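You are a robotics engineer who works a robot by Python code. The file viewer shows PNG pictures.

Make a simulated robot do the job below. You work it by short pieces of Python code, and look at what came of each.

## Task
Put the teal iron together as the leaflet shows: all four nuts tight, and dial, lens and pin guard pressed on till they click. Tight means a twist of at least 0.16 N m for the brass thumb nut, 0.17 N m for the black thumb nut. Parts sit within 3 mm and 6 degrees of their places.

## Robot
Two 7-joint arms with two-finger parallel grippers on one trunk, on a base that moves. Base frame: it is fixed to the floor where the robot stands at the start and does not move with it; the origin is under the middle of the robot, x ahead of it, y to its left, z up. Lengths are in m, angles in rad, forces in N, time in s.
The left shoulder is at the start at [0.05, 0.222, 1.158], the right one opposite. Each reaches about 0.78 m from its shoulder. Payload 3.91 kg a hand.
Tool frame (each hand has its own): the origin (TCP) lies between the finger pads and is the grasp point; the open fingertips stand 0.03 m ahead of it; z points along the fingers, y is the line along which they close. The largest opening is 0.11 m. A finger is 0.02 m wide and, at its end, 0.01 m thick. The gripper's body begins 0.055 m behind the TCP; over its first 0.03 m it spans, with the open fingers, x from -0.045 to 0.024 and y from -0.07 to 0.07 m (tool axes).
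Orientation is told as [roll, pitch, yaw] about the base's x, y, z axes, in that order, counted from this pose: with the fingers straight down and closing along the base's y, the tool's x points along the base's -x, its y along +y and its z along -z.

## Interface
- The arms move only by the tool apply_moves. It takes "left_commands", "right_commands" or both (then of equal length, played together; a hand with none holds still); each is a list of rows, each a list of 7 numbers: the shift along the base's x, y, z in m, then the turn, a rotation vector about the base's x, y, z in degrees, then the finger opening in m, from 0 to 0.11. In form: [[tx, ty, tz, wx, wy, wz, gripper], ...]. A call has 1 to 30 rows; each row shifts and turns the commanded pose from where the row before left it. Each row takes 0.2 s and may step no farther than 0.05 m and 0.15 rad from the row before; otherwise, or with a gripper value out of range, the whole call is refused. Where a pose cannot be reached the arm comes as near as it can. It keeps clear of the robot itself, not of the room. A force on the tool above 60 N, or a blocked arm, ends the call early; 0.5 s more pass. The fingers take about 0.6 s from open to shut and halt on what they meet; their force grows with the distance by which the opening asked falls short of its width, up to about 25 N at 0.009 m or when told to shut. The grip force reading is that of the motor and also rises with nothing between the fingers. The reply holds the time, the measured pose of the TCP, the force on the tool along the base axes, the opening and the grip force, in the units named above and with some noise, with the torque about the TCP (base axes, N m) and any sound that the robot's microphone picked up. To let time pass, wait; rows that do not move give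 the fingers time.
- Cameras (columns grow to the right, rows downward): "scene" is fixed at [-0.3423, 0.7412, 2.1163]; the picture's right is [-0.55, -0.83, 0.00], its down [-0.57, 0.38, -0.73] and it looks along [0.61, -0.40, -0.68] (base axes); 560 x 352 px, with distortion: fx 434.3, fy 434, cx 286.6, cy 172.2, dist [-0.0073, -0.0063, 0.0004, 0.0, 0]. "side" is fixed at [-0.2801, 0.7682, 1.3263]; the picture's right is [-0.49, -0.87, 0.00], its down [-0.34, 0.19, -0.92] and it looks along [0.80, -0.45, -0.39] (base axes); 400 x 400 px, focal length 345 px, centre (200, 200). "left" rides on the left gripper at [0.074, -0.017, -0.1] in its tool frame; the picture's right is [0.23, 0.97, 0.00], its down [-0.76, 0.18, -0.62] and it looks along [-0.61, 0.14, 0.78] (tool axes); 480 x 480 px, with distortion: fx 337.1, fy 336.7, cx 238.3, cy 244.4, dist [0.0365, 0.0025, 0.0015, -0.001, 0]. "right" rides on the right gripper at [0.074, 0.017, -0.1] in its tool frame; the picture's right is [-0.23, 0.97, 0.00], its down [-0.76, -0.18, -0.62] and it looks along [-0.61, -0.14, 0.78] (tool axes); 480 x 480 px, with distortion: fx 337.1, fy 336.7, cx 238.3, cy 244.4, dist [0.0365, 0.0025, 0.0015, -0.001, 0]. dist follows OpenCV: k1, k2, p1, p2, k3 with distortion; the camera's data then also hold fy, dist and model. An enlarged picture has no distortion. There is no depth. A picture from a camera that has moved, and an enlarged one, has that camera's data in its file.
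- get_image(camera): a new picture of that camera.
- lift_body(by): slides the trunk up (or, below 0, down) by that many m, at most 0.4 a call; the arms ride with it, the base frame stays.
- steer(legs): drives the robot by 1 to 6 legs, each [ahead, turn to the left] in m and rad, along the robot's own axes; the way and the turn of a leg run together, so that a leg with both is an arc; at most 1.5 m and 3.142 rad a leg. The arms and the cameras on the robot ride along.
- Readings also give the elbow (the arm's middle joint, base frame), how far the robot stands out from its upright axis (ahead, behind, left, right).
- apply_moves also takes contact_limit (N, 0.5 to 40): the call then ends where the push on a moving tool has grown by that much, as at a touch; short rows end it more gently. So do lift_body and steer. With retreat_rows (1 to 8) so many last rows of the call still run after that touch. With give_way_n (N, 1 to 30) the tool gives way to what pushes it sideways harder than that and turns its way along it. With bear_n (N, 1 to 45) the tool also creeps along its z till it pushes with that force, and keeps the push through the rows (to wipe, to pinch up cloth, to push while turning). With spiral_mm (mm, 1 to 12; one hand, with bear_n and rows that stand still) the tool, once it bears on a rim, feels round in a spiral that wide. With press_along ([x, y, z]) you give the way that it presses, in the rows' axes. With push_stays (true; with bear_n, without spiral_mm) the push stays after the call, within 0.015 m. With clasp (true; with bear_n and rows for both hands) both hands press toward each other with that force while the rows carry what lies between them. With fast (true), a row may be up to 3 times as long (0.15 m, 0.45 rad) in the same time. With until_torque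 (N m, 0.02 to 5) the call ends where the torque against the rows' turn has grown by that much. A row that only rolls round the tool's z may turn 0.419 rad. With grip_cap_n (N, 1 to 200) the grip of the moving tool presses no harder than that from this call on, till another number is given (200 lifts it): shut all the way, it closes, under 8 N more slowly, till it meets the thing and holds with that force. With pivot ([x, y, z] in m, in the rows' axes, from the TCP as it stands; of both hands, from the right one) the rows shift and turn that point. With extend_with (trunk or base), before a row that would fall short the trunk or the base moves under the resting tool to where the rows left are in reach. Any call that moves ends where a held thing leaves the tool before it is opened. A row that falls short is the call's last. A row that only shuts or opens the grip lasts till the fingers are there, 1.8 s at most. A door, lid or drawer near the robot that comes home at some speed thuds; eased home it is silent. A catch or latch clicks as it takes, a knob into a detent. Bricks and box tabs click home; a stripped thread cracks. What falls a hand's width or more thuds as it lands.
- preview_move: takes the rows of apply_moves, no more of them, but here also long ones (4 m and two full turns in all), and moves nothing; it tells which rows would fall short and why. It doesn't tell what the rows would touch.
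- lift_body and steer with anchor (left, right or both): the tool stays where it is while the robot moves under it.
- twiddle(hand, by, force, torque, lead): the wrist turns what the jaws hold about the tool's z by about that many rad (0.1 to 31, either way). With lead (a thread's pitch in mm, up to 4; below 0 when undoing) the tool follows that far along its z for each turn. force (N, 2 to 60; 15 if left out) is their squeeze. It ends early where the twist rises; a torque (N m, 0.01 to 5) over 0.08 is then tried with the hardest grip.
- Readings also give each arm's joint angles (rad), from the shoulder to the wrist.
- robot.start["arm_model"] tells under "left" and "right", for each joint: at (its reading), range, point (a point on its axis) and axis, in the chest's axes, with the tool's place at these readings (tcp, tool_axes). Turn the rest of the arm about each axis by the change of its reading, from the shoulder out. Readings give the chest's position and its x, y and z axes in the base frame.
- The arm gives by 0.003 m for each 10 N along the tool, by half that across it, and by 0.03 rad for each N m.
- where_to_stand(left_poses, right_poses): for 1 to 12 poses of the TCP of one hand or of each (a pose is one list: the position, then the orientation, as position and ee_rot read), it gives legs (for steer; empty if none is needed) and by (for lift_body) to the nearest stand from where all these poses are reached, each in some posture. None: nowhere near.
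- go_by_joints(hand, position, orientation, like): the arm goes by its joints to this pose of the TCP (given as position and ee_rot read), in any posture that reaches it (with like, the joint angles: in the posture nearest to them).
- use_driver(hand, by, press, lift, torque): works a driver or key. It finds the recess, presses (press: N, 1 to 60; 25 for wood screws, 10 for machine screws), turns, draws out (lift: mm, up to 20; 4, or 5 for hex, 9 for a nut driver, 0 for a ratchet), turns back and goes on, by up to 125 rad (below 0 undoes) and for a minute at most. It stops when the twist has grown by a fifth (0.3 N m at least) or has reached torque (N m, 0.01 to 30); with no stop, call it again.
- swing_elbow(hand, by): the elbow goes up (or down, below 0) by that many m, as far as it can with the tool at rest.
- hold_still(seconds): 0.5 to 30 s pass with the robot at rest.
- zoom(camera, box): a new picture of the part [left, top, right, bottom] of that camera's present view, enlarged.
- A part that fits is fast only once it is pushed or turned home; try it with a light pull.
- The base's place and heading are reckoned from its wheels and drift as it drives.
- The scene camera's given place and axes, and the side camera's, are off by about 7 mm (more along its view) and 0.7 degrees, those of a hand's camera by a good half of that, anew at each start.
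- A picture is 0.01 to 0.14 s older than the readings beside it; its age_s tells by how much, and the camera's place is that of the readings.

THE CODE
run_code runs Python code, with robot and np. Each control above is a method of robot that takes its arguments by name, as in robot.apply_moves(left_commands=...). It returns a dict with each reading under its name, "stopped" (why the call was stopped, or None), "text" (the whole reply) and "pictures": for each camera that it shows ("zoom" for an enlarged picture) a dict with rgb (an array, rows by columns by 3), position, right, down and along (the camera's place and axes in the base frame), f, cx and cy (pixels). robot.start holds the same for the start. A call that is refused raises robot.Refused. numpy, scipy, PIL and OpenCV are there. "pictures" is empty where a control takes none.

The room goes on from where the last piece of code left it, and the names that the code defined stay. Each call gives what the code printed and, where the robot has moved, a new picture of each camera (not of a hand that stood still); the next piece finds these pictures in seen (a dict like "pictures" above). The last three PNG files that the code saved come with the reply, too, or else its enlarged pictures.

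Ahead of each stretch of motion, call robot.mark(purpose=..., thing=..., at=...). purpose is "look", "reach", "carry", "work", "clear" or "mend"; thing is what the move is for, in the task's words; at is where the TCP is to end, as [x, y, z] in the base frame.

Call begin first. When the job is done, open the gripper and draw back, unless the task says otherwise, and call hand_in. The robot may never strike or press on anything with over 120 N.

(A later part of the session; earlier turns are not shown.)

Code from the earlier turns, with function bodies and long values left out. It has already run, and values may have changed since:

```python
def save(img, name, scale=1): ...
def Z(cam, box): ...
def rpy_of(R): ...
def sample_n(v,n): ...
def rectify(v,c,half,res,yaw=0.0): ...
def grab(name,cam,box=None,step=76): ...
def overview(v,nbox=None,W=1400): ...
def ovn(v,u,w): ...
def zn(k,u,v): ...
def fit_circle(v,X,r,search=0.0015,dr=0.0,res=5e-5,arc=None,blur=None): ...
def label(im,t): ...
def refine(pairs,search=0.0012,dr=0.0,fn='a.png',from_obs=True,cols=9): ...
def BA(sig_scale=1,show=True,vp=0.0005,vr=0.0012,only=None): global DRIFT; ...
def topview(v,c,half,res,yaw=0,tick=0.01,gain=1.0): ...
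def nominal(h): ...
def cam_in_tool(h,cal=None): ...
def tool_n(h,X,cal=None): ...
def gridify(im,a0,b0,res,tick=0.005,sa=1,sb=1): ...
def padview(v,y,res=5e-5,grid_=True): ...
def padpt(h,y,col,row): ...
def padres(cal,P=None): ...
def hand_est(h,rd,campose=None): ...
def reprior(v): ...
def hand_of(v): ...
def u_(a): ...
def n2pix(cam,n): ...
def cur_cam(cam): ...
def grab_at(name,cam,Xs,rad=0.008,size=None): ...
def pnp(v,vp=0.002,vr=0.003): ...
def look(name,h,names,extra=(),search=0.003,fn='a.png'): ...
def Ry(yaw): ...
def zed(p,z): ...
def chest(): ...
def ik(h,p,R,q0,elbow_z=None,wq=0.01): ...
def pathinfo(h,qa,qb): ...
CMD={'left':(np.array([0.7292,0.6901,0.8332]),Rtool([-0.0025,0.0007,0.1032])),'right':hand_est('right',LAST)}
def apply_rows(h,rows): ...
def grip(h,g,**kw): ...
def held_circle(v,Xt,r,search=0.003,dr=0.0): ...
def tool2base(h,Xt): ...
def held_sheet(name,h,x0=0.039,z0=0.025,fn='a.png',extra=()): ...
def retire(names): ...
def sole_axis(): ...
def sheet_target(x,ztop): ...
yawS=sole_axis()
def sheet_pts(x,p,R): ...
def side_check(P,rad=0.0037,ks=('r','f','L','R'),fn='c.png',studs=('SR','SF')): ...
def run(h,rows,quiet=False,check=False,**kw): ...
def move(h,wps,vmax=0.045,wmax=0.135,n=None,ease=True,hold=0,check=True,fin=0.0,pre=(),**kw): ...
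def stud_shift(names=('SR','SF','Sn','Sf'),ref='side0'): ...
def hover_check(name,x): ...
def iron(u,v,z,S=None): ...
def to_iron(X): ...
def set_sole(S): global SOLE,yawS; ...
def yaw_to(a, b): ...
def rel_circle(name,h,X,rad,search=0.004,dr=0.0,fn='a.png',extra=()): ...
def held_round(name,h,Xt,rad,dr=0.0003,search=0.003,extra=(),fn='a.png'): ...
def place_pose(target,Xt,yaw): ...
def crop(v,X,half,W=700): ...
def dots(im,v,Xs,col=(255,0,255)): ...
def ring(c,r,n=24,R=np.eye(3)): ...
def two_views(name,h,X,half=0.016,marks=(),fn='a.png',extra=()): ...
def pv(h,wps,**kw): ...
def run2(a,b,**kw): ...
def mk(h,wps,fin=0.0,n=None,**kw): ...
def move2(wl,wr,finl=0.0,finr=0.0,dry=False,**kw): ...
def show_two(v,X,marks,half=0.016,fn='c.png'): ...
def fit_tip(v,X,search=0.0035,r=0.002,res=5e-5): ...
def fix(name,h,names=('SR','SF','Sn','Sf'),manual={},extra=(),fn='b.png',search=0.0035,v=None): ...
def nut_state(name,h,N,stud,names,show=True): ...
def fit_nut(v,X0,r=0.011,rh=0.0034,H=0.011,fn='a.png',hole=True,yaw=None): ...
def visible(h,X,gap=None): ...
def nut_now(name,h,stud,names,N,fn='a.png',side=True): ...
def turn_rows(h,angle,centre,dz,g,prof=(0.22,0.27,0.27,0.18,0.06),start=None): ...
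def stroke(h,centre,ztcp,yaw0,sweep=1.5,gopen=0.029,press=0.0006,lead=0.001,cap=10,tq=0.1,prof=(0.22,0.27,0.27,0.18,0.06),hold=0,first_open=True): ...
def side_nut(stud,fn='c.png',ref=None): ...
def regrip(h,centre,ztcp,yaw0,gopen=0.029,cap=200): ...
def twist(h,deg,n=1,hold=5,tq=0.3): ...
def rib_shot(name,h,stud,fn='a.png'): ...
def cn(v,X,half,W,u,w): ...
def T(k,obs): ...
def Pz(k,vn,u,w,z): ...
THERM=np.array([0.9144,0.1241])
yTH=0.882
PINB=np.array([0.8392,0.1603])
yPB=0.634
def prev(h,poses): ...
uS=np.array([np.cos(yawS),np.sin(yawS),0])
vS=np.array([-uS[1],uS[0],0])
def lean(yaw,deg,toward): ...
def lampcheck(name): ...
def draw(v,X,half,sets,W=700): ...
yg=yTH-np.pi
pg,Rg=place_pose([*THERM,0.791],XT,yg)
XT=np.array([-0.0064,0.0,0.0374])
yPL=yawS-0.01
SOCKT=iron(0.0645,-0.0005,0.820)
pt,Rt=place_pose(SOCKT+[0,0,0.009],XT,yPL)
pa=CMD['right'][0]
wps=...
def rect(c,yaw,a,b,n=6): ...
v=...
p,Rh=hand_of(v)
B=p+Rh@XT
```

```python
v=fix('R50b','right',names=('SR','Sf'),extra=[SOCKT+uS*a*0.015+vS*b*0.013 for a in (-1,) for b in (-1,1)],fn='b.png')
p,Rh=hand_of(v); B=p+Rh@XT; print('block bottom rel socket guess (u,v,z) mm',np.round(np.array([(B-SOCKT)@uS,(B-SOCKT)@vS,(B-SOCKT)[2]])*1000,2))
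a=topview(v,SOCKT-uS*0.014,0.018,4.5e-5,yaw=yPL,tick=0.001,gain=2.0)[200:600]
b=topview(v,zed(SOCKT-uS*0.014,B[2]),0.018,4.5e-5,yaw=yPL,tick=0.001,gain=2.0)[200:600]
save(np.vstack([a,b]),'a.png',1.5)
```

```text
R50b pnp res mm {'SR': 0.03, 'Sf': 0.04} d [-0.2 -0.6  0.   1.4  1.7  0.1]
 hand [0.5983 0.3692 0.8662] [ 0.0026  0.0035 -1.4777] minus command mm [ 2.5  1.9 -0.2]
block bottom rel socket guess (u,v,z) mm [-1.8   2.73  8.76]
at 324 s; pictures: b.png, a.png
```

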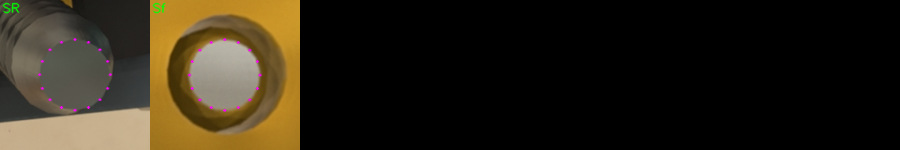

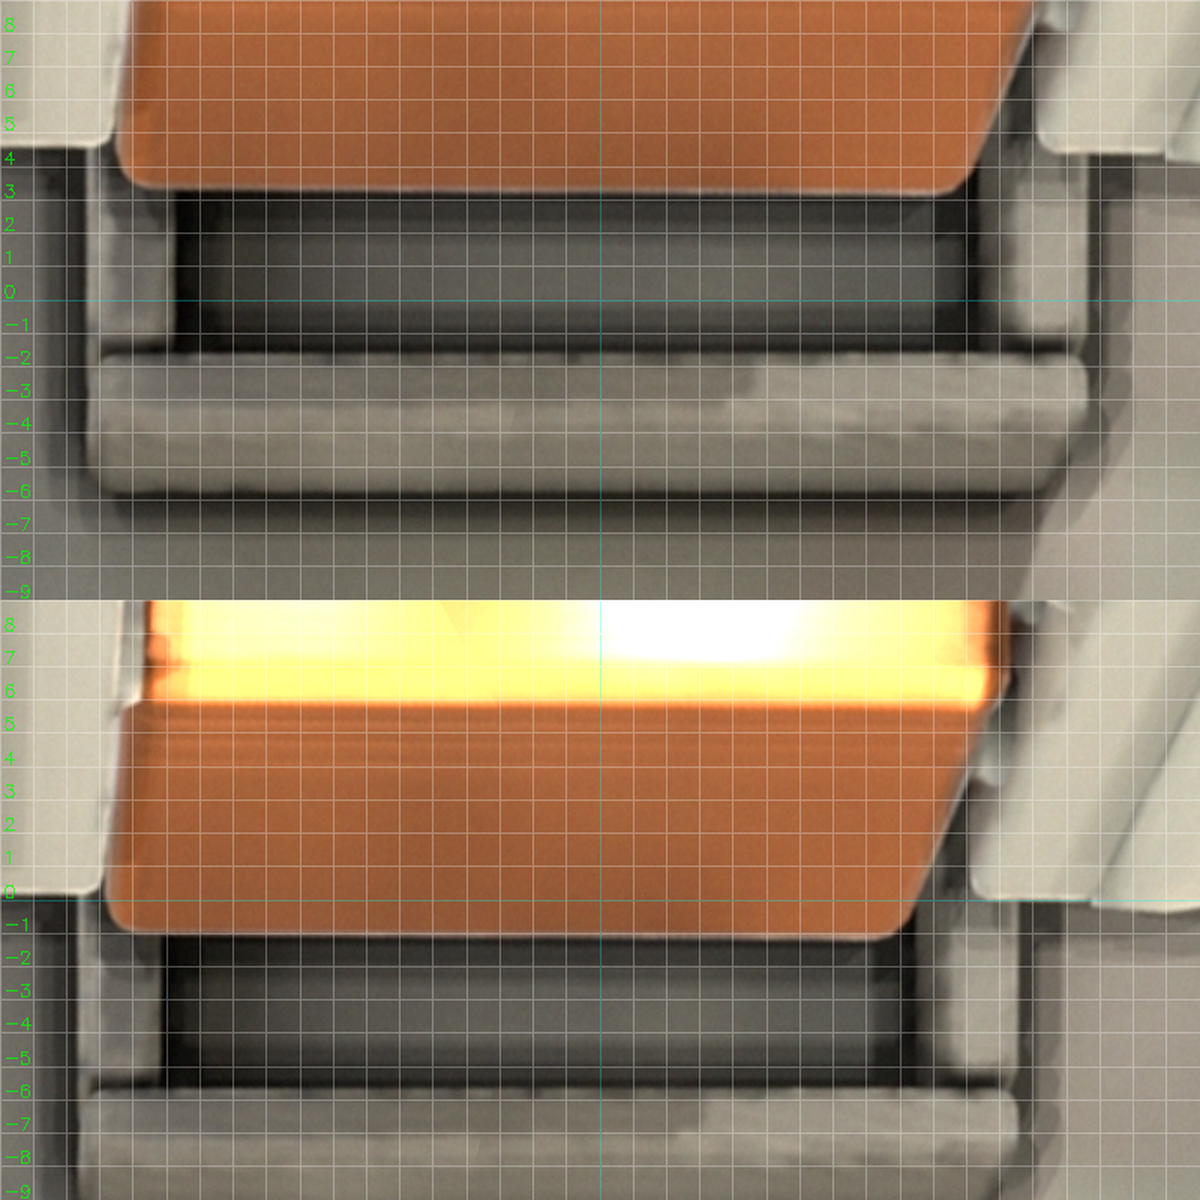

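```python
SOCKT=SOCKT-uS*0.00095+vS*0.0004
d=uS*0.0004-vS*0.0021
r=run('right',[list(d*0.8+[0,0,-0.003])+[0,0,0.45,0.0],list(d*0.2+[0,0,-0.0025])+[0,0,0,0.0],[0,0,-0.001,0,0,0,0.0]])
def blockcheck(name,S,Xt,half_u,half_v,names,side=-1,rot=0):
    v=fix(name,'right',names=names,extra=[S+side*uS*half_u+vS*b*half_v for b in (-1,1)],fn='b.png')
    p,Rh=hand_of(v); B=p+Rh@Xt; print('block bottom rel socket (u,v,z) mm',np.round(np.array([(B-S)@uS,(B-S)@vS,(B-S)[2]])*1000,2),'yaw',rpy_of(Rh)[2])
    H=half_v+0.005; res=H/400
    a=topview(v,S+side*uS*half_u,H,res,yaw=yPL+rot,tick=0.001,gain=2.0)[250:550]
    b=topview(v,zed(S+side*uS*half_u,B[2]),H,res,yaw=yPL+rot,tick=0.001,gain=2.0)[250:550]
    save(np.vstack([a,b]),'a.png',1.5); return v
v=blockcheck('R51',SOCKT,XT,0.014,0.012,('SR','Sf'))
```

```text
t 324.9 stopped: None
  right [0.5939 0.369  0.8602] [ 0.001  0.006 -1.469] F [0.3, -0.2, -0.4] T [-0.01, -0.02, -0.02] gap 0.0232 gf 13.7 elbow [0.6911, 0.0973, 1.0763]
  | right joints allow a turn about the tool's z of: [3.316, -3.491]
   err mm [-0.2  1.6 -0.2] mrad [ 4.7 -0.8 -2.9] q [1.056, 0.082, -1.7, 1.758, -2.11, 1.51, 0.3]
R51 pnp res mm {'SR': 0.05, 'Sf': 0.06} d [-0.4 -0.9  0.   1.7  1.5  0.3]
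 hand [0.5948 0.3696 0.8603] [ 0.0024  0.0042 -1.4681] minus command mm [1.  3.  0.4]
block bottom rel socket (u,v,z) mm [-1.64 -1.03  2.85] yaw -1.4680580001710861
at 325 s; pictures: scene, right, side, b.png, a.png
```

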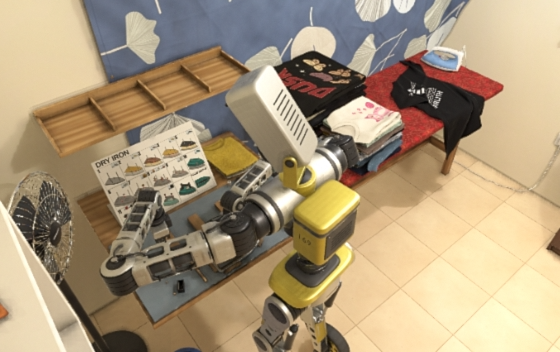

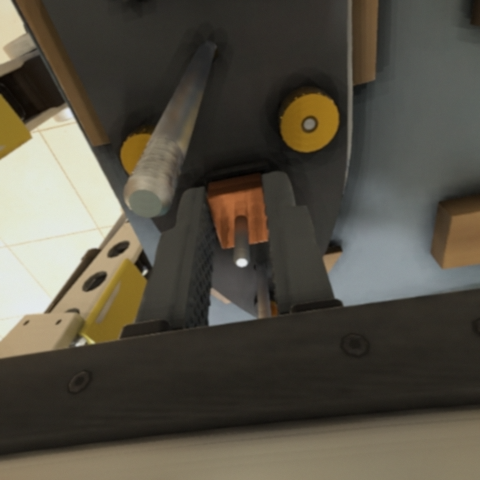

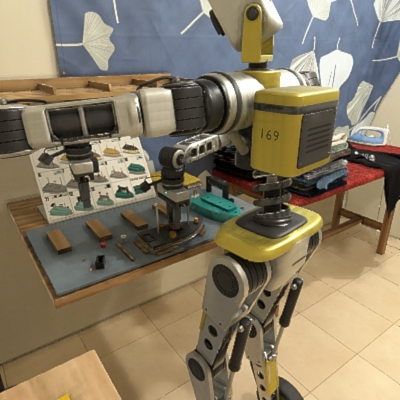

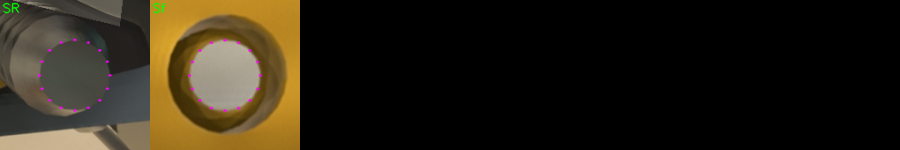

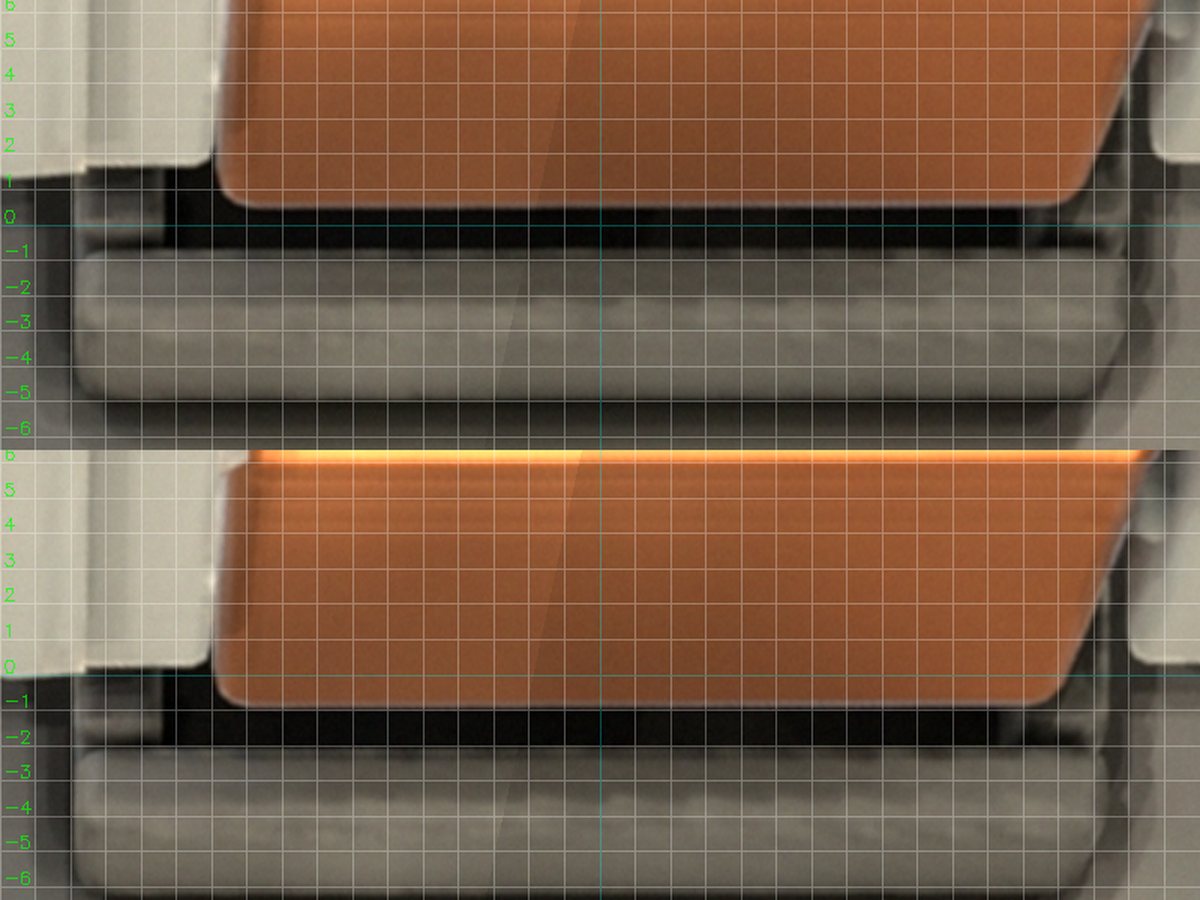

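```python
d=uS*0.0013+vS*0.0007
r=run('right',[list(d+[0,0,-0.0008])+[0,0,0,0.0],[0,0,-0.0008,0,0,0,0.0]])
v=blockcheck('R52',SOCKT,XT,0.014,0.012,('SR','Sf'))
```

```text
t 325.5 stopped: None
  right [0.5938 0.3663 0.8588] [ 0.001  0.004 -1.469] F [0.1, -0.3, -0.4] T [0.01, -0.03, 0.05] gap 0.0232 gf 13.6 elbow [0.6898, 0.0942, 1.0755]
  | right joints allow a turn about the tool's z of: [3.316, -3.491]
   err mm [-1.   0.4 -0. ] mrad [ 4.3 -1.  -3. ] q [1.054, 0.089, -1.703, 1.763, -2.114, 1.506, 0.3]
R52 pnp res mm {'SR': 0.03, 'Sf': 0.03} d [-0.2 -0.5  0.   1.6  1.7 -0.2]
 hand [0.5951 0.3672 0.8584] [ 0.0022  0.0037 -1.4691] minus command mm [0.5 1.8 0.1]
block bottom rel socket (u,v,z) mm [ 0.78 -0.97  0.99] yaw -1.469148819197737
at 326 s; pictures: scene, side, b.png, a.png
```

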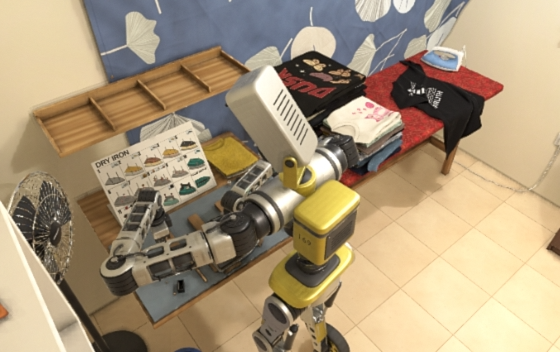

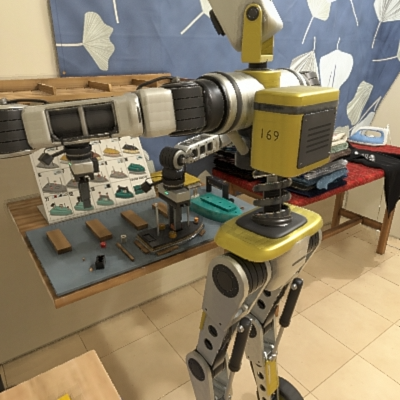

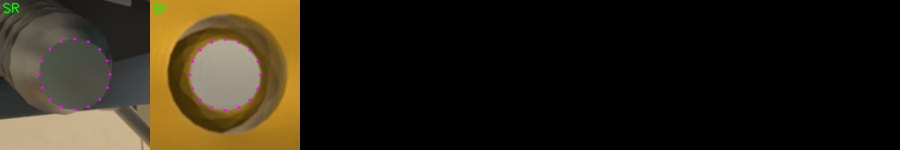

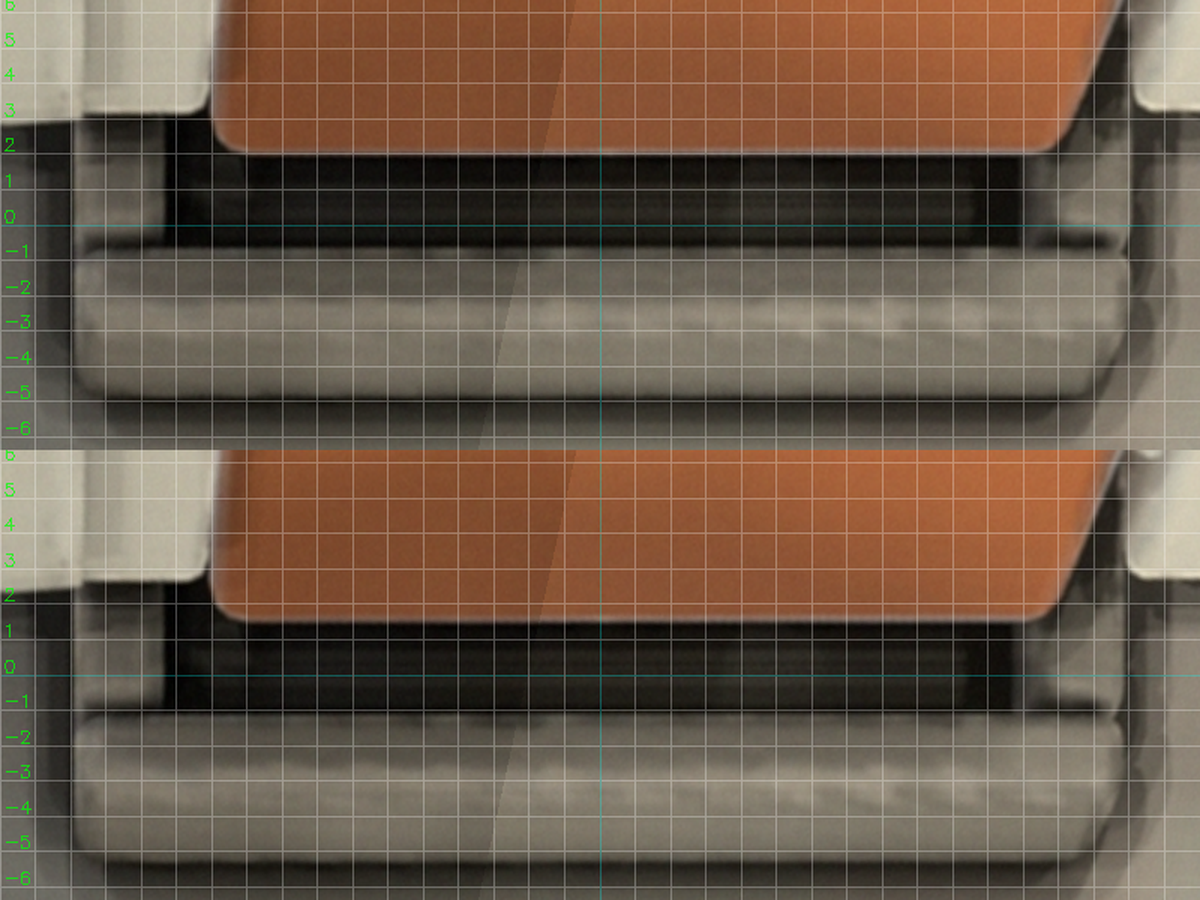

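```python
d=-uS*0.0003+vS*0.0009
r=run('right',[list(d+[0,0,-0.0002])+[0,0,0,0.0],[0,0,-0.001,0,0,0,0.0],[0,0,-0.002,0,0,0,0.0],[0,0,-0.002,0,0,0,0.0]],contact_limit=3)
v=blockcheck('R53',SOCKT,XT,0.014,0.012,('SR','Sf'))
```

```text
t 326.7 stopped: None
  right [0.5958 0.3672 0.8538] [ 0.     0.006 -1.469] F [-2.0, 1.8, 0.8] T [0.02, 0.08, -0.01] gap 0.0232 gf 13.2 elbow [0.6918, 0.0946, 1.0762]
  | right joints allow a turn about the tool's z of: [3.316, -3.491]
   err mm [-0.3  0.8  0.6] mrad [ 5.8  0.8 -3.3] q [1.049, 0.089, -1.707, 1.749, -2.117, 1.494, 0.291]
R53 pnp res mm {'SR': 0.06, 'Sf': 0.06} d [-0.6 -1.   0.   1.4  1.3  0.4]
 hand [0.5964 0.3678 0.8545] [ 0.0003  0.0055 -1.4693] minus command mm [1.  2.  1.4]
block bottom rel socket (u,v,z) mm [ 0.22  0.33 -2.96] yaw -1.46932044354398
at 327 s; pictures: scene, right, side, b.png, a.png
```

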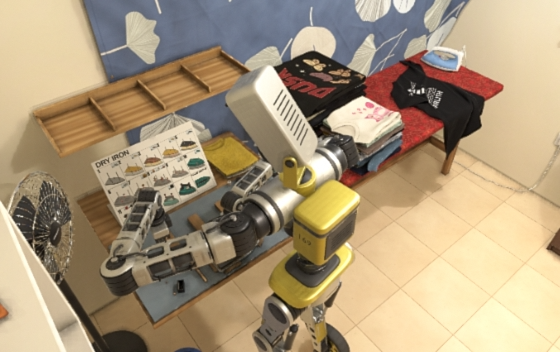

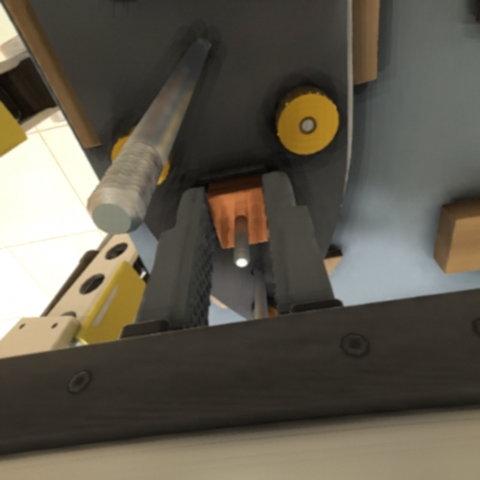

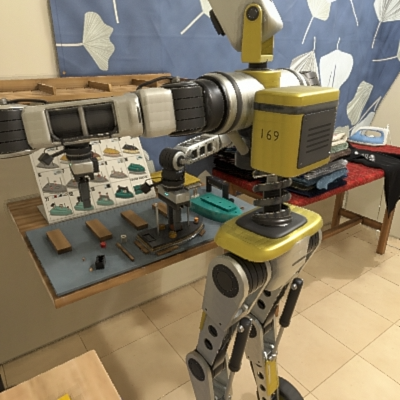

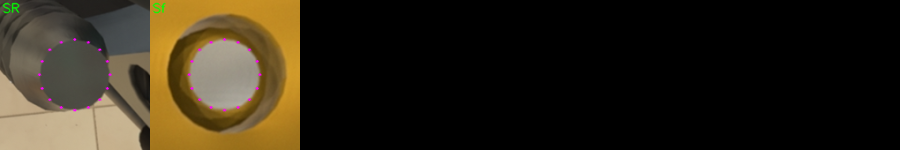

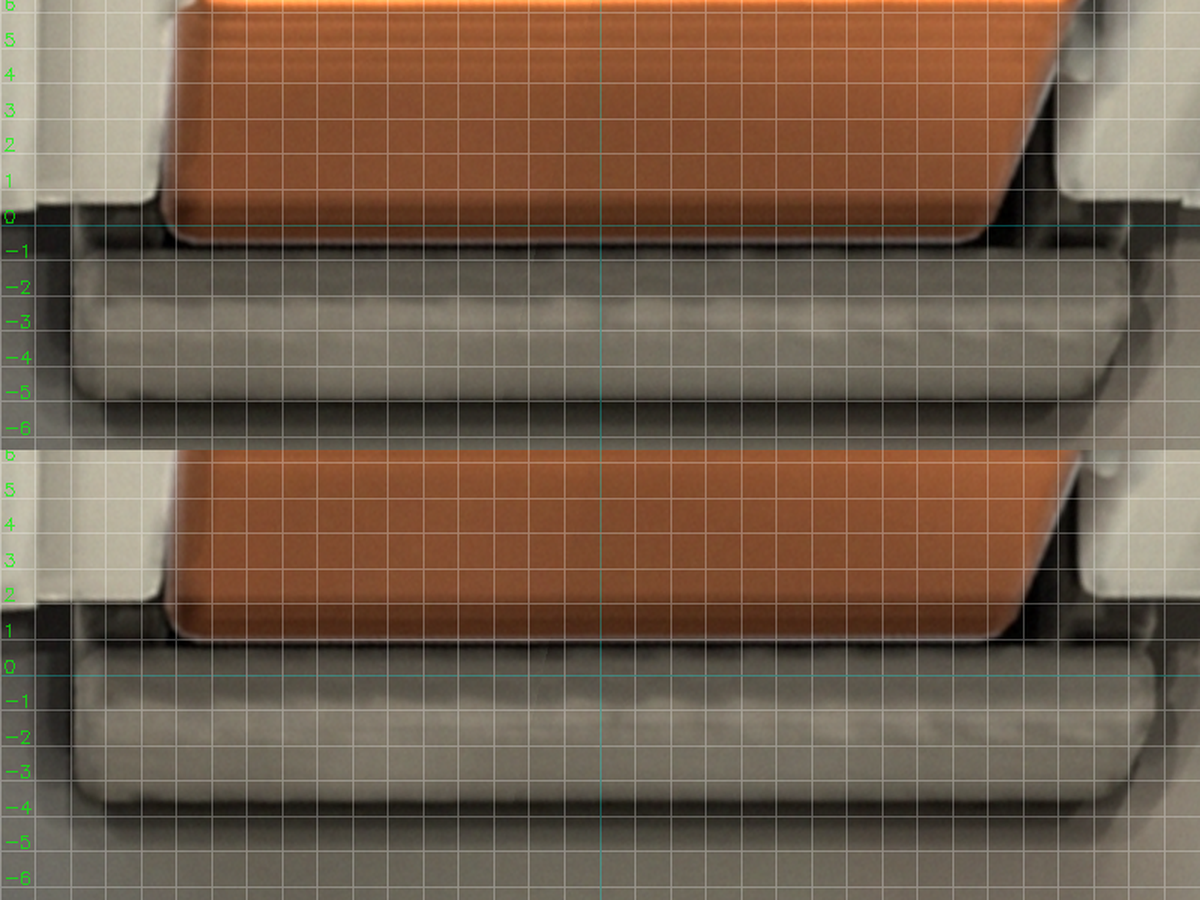

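```python
robot.mark(purpose='clear',thing='thermostat',at=CMD['right'][0].tolist())
r=run('right',[[0,0,-0.0006,0,0,0,0.036]])
v=fix('R54','right',names=('SR','Sf'),extra=[SOCKT+uS*a*0.012+vS*b*0.012+[0,0,0.008] for a in (-1,1) for b in (-1,1)]+[zed(SOCKT,0.857)],fn='b.png')
save(draw(v,zed(SOCKT,0.832),0.03,[rect(zed(SOCKT,0.8148+0.014),yPL,0.028,0.024),ring(zed(SOCKT,0.8148+0.042),0.002,12),rect(zed(SOCKT,0.8195),yPL,0.029,0.025)],W=900),'a.png')
```

```text
t 327.2 stopped: None
  right [0.5972 0.3663 0.8526] [ 0.     0.006 -1.471] F [0.0, 0.0, 0.5] T [-0.04, 0.0, -0.01] gap 0.0363 gf 0.0 elbow [0.6906, 0.0925, 1.075]
  | right joints allow a turn about the tool's z of: [3.316, -3.491]
   err mm [ 1.6 -0.1  0.1] mrad [ 5.7 -0.1 -5.3] q [1.049, 0.093, -1.707, 1.747, -2.119, 1.492, 0.288]
R54 pnp res mm {'SR': 0.03, 'Sf': 0.04} d [-0.2 -0.7  0.1  1.2  1.5  0.4]
 hand [0.5978 0.3668 0.853 ] [ 0.0012  0.0051 -1.4706] minus command mm [2.3 1.  0.5]
at 327 s; pictures: scene, right, side, b.png, a.png
```

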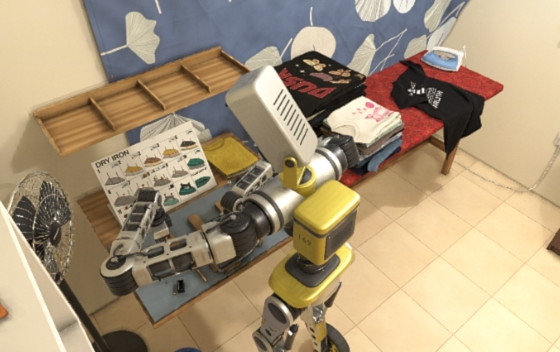

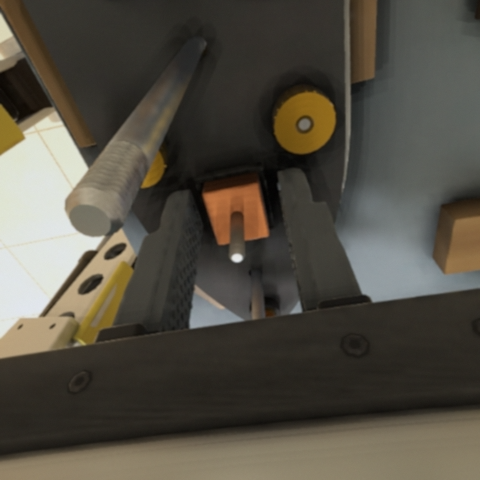

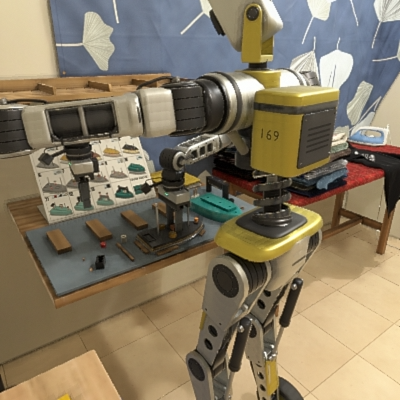

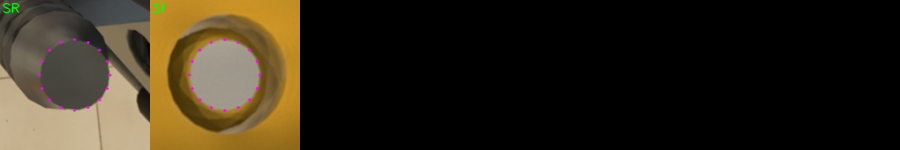

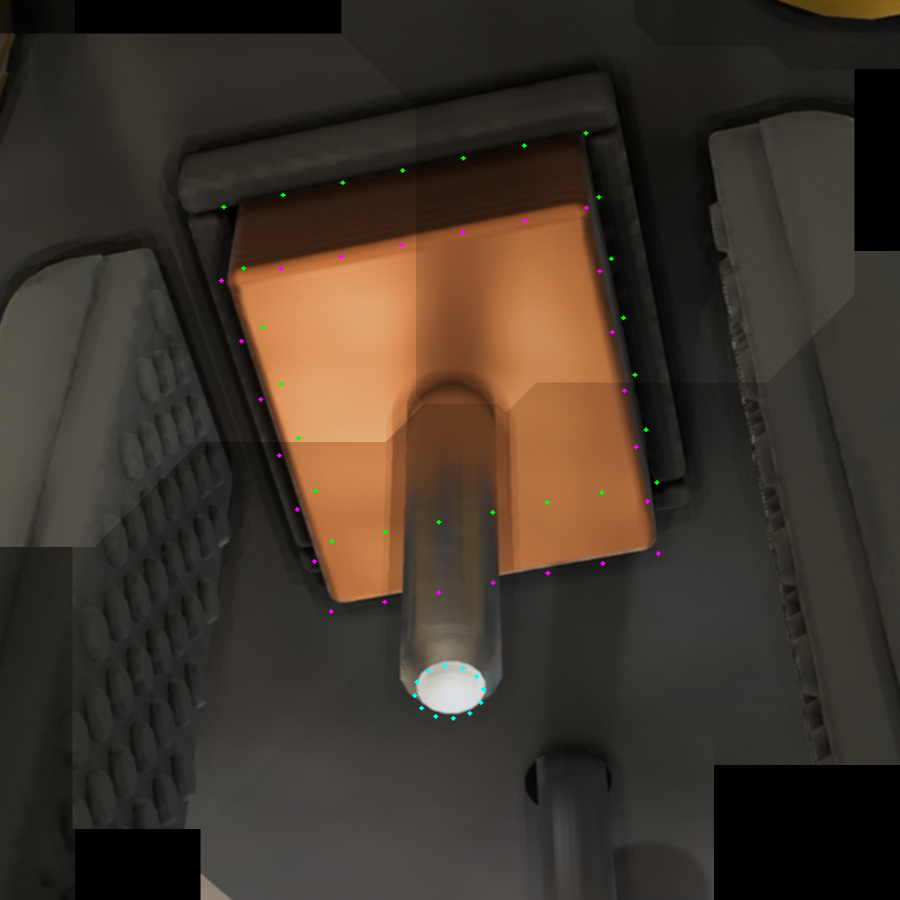

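```python
XP=np.array([0.003,0,0.0375])
pg,Rg=place_pose([*PINB,0.791],XP,yPB); print(pg)
pa,Ra=CMD['right']
wps=[(pa+[0,0.001,0.042],None,0.036),(np.array([0.66,0.345,0.912]),Ry(yPL+0.45),0.04),(np.array([0.81,0.19,0.905]),Ry(yPB-0.25),0.05),(zed(pg,0.872),Rg,0.052),(pg,Rg,0.052)]
robot.mark(purpose='reach',thing='pin block',at=pg.tolist())
r=move('right',wps,fin=0.016)
v=grab_at('R55','right',[np.array([*PINB,0.80])+s*0.012*np.array([-np.sin(yPB),np.cos(yPB),0]) for s in (-1,1)],rad=0.02)
p,Rh=hand_of(v); print(p,rpy_of(Rh), 'block in tool',(np.array([*PINB,0.791])-p)@Rh)
save(topview(v,np.array([*PINB,0.8035]),0.03,7e-5,yaw=yPB,tick=0.002,gain=1.2),'a.png')
save(Z('side',[130,195,210,275])['rgb'],'c.png',2.2)
```

```text
[0.8416 0.1621 0.8285]
t 331.9 stopped: None
  right [0.8416 0.1604 0.8283] [-0.001  0.004  0.634] F [-0.6, 0.1, -0.5] T [-0.04, 0.01, 0.01] gap 0.0517 gf 0.0 elbow [0.7069, -0.0634, 1.1445]
  | right joints allow a turn about the tool's z of: [5.76, -0.349]
   err mm [-0.2 -2.5 -0.6] mrad [-3.5  3.6 -0.4] q [1.236, 0.644, -1.763, 1.417, -1.792, 1.154, -2.681]
[0.8416 0.1601 0.8282] [-0.0005  0.005   0.6338] block in tool [0.0016 0.0016 0.0372]
at 332 s; pictures: scene, right, side, a.png, c.png
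```

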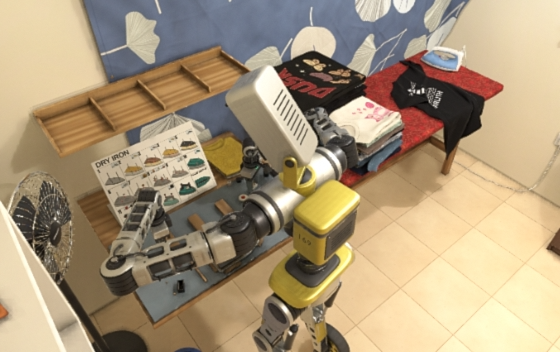

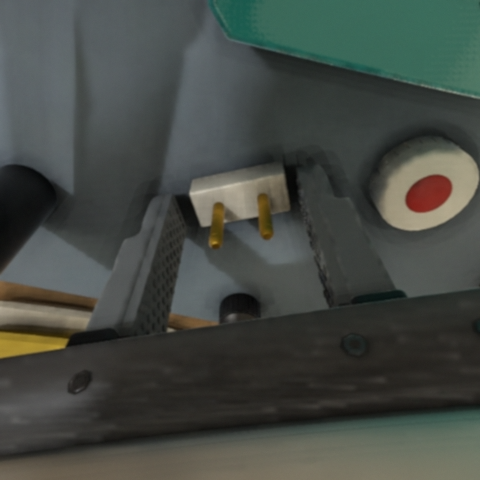

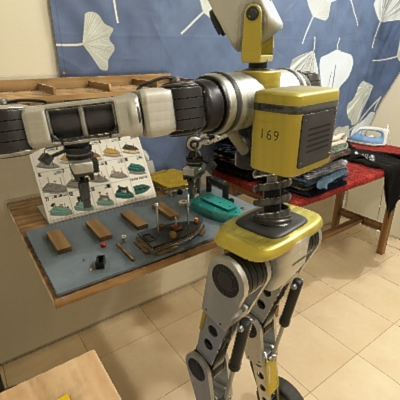

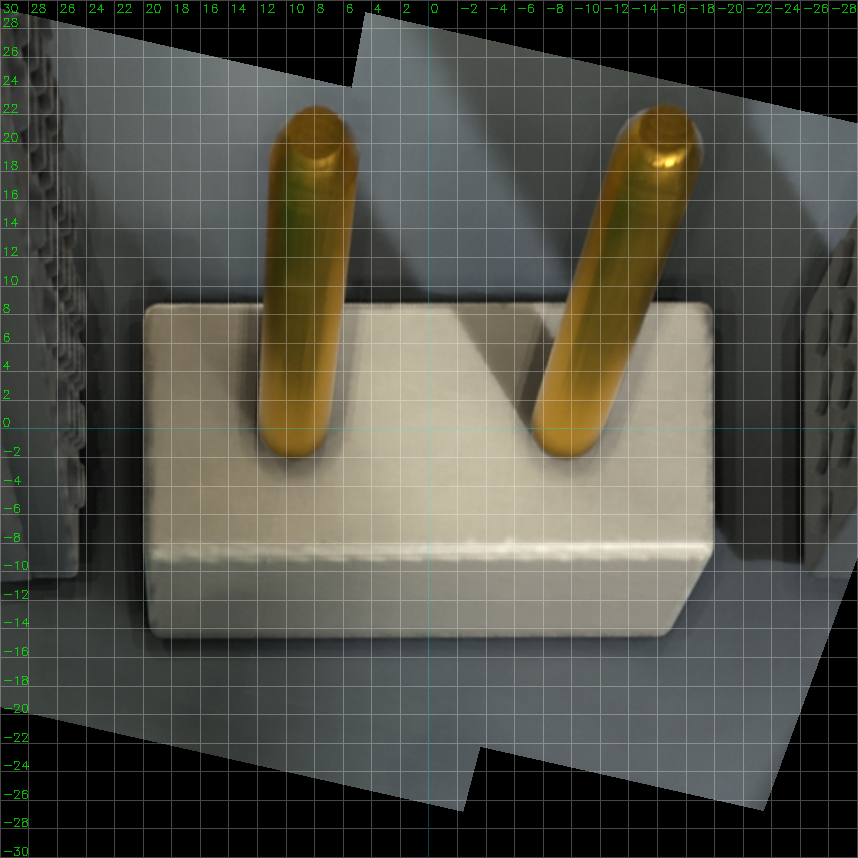

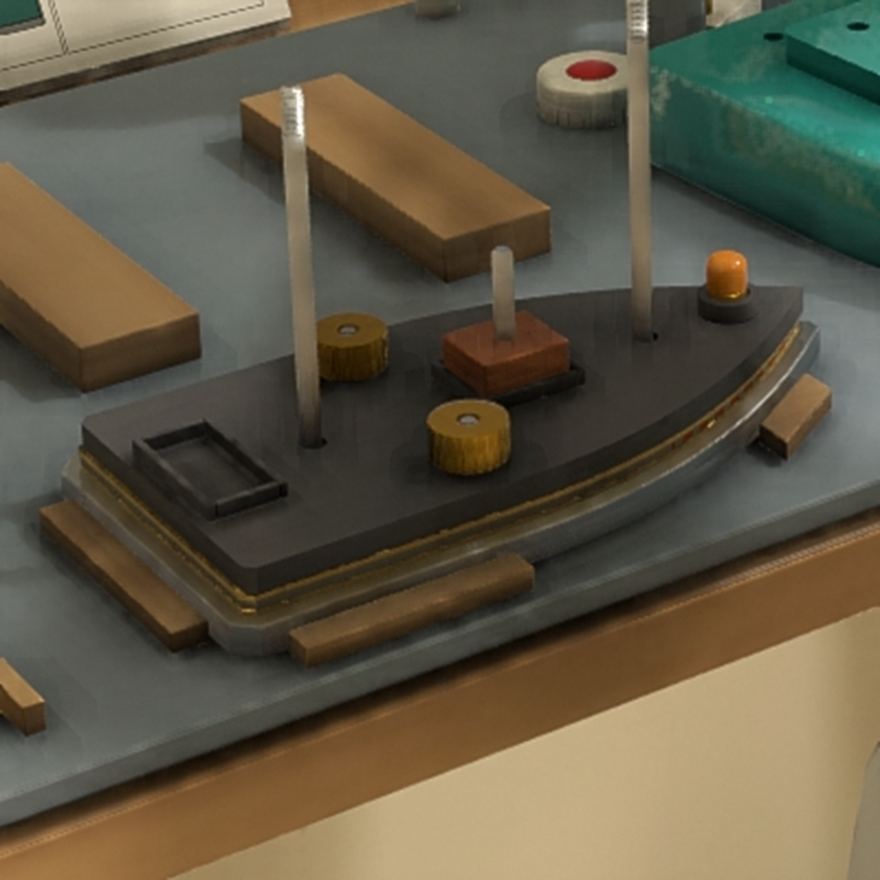

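```python
r=grip('right',0.0,grip_cap_n=15)
v=grab_at('R56','right',[np.array([*PINB,0.80])+s*0.012*np.array([-np.sin(yPB),np.cos(yPB),0]) for s in (-1,1)],rad=0.016)
p,Rh=hand_of(v); print(p,rpy_of(Rh), 'block in tool',(np.array([*PINB,0.791])-p)@Rh)
a=topview(v,np.array([*PINB,0.8035]),0.025,5e-5,yaw=yPB,tick=0.001,gain=1.2)[250:800]
b=topview(v,np.array([*PINB,0.791]),0.025,5e-5,yaw=yPB,tick=0.001,gain=1.2)[450:800]
save(np.vstack([a,b]),'a.png',1.4)
```

```text
t 332.7 stopped: None
  right [0.8416 0.1605 0.8285] [-0.001  0.003  0.635] F [-1.1, -0.2, 1.1] T [0.0, 0.0, 0.03] gap 0.0393 gf 13.5 elbow [0.7069, -0.0634, 1.1445]
  | right joints allow a turn about the tool's z of: [5.76, -0.349]
   err mm [-0.3 -2.2 -0.2] mrad [-2.7  3.   1. ] q [1.237, 0.644, -1.763, 1.419, -1.792, 1.154, -2.681]
[0.8415 0.1604 0.8285] [-0.0004  0.0042  0.6348] block in tool [0.0018 0.0014 0.0375]
at 333 s; pictures: scene, right, side, a.png
```

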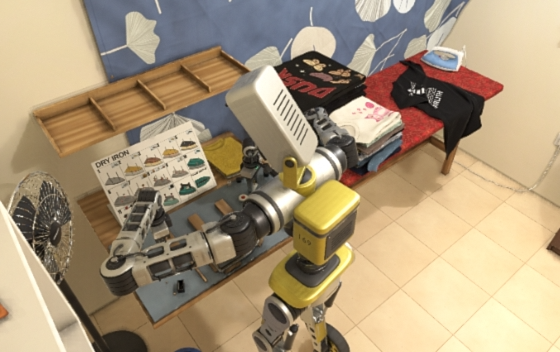

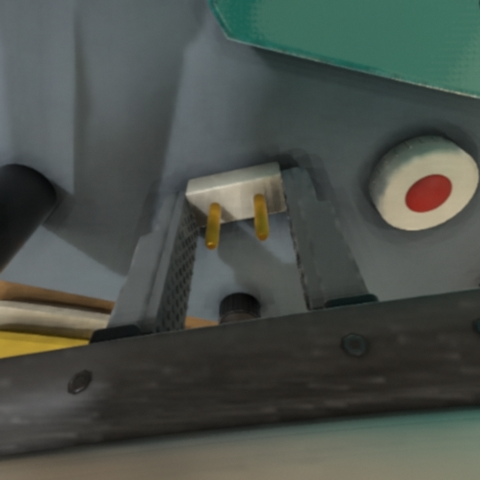

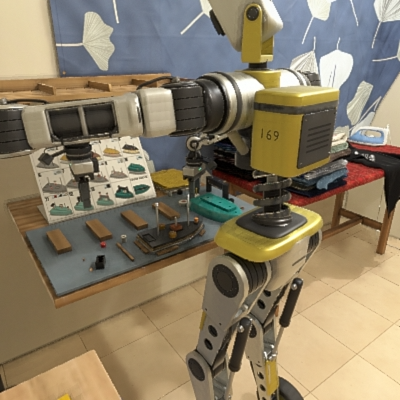

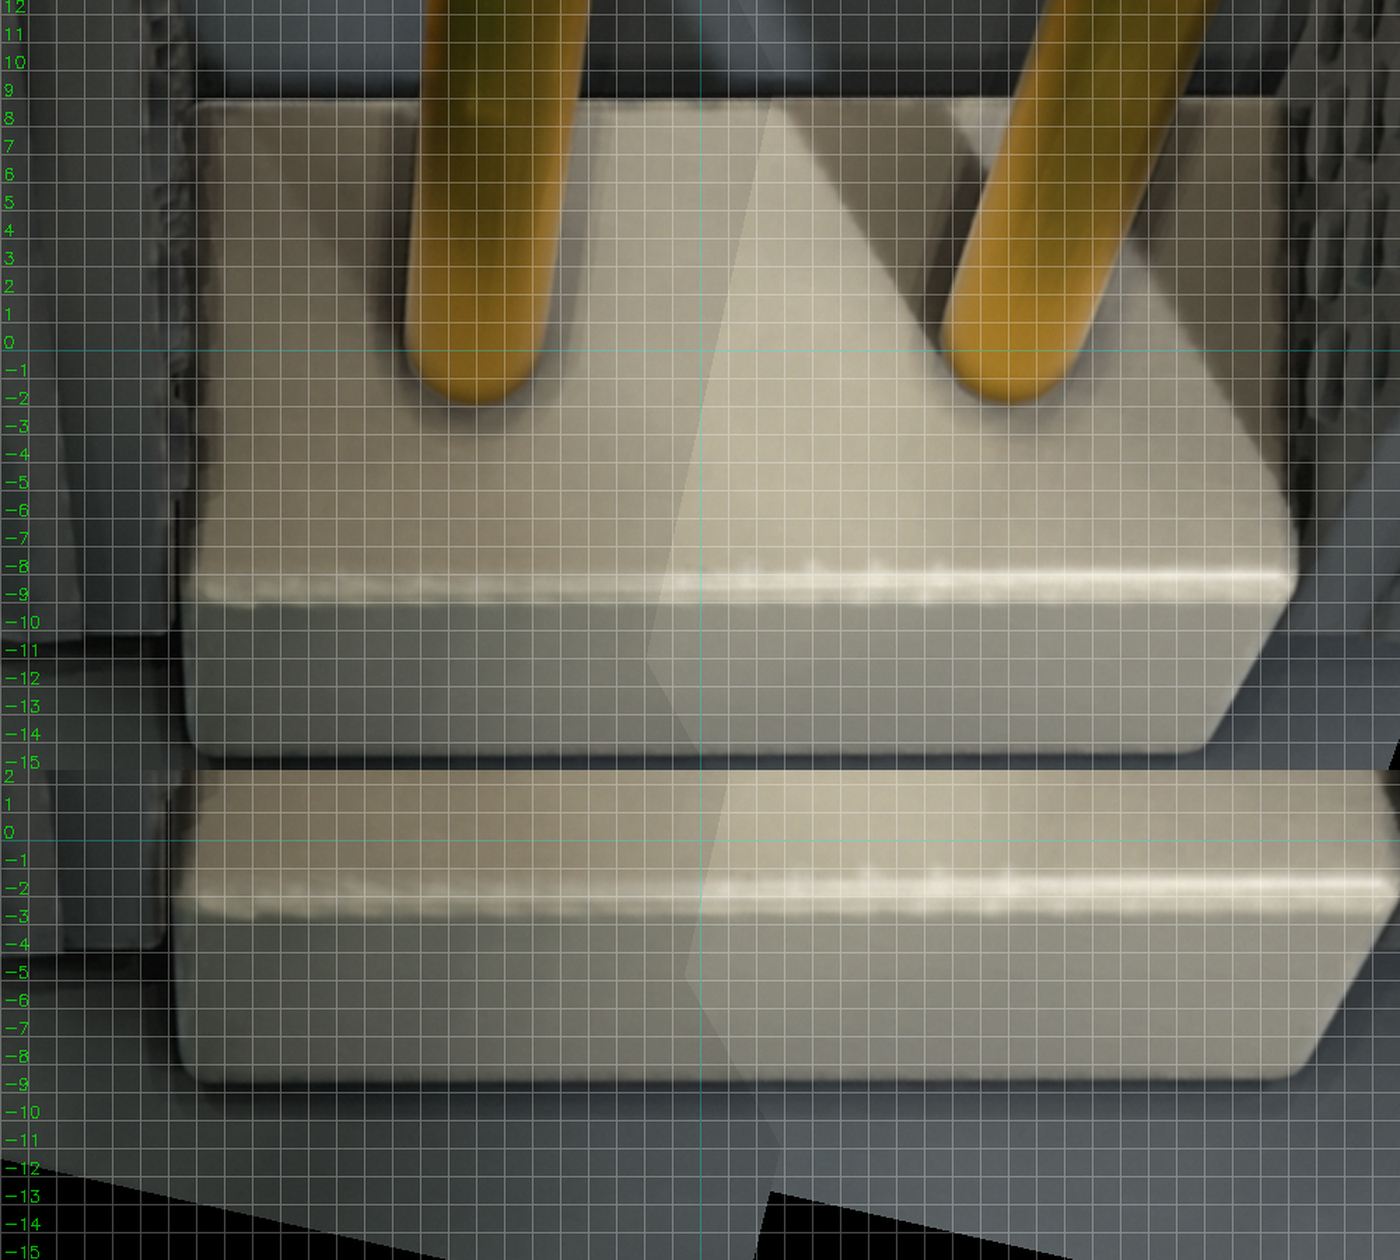

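```python
XP=np.array([0.0018,-0.0001,0.0375]); yq=yPL+np.pi-0.003
SOCKP=iron(-0.0315,0.0008,0.8195)
pt,Rt=place_pose(SOCKP+[0,0,0.008],XP,yq); pt=pt-[0.001,0.0005,0]
pa=CMD['right'][0]
wps=[(pa+[-0.002,0.003,0.05],None,0.0),(np.array([0.80,0.235,0.905]),Ry(yPB+0.3),0.0),(np.array([0.675,0.445,0.905]),Ry(yq-0.08),0.0),(zed(pt,0.897)+[0.004,0.003,0],Rt,0.0),(pt,Rt,0.0)]
robot.mark(purpose='carry',thing='pin block',at=pt.tolist())
r=move('right',wps,fin=0.016)
v=blockcheck('R57',SOCKP,XP,0.009,0.020,('SR','Sf','Sn'),side=1,rot=np.pi)
save(Z('side',[125,190,191,256])['rgb'],'c.png',2.2)
```

```text
t 336.2 stopped: None
  right [0.5844 0.4575 0.8669] [ 0.002 -0.002  1.668] F [0.5, 0.4, -1.0] T [-0.02, -0.02, 0.01] gap 0.0392 gf 13.9 elbow [0.6769, 0.1942, 1.1344]
  | right joints allow a turn about the tool's z of: [5.934, -0.175]
   err mm [-2.2 -0.1  1.7] mrad [2.2 1.7 2.6] q [1.271, -0.257, -1.871, 1.393, -1.826, 1.307, -2.834]
R57 pnp res mm {'SR': 0.03, 'Sf': 0.01} d [ 0.2  0.  -0.   2.2 -0.1 -1. ]
 hand [0.5859 0.4576 0.8659] [ 0.0015 -0.0026  1.668 ] minus command mm [-0.3 -0.1  0.9]
block bottom rel socket (u,v,z) mm [ 0.34 -1.37  8.91] yaw 1.6679612920461273
at 336 s; pictures: scene, right, side, b.png, a.png, c.png
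```

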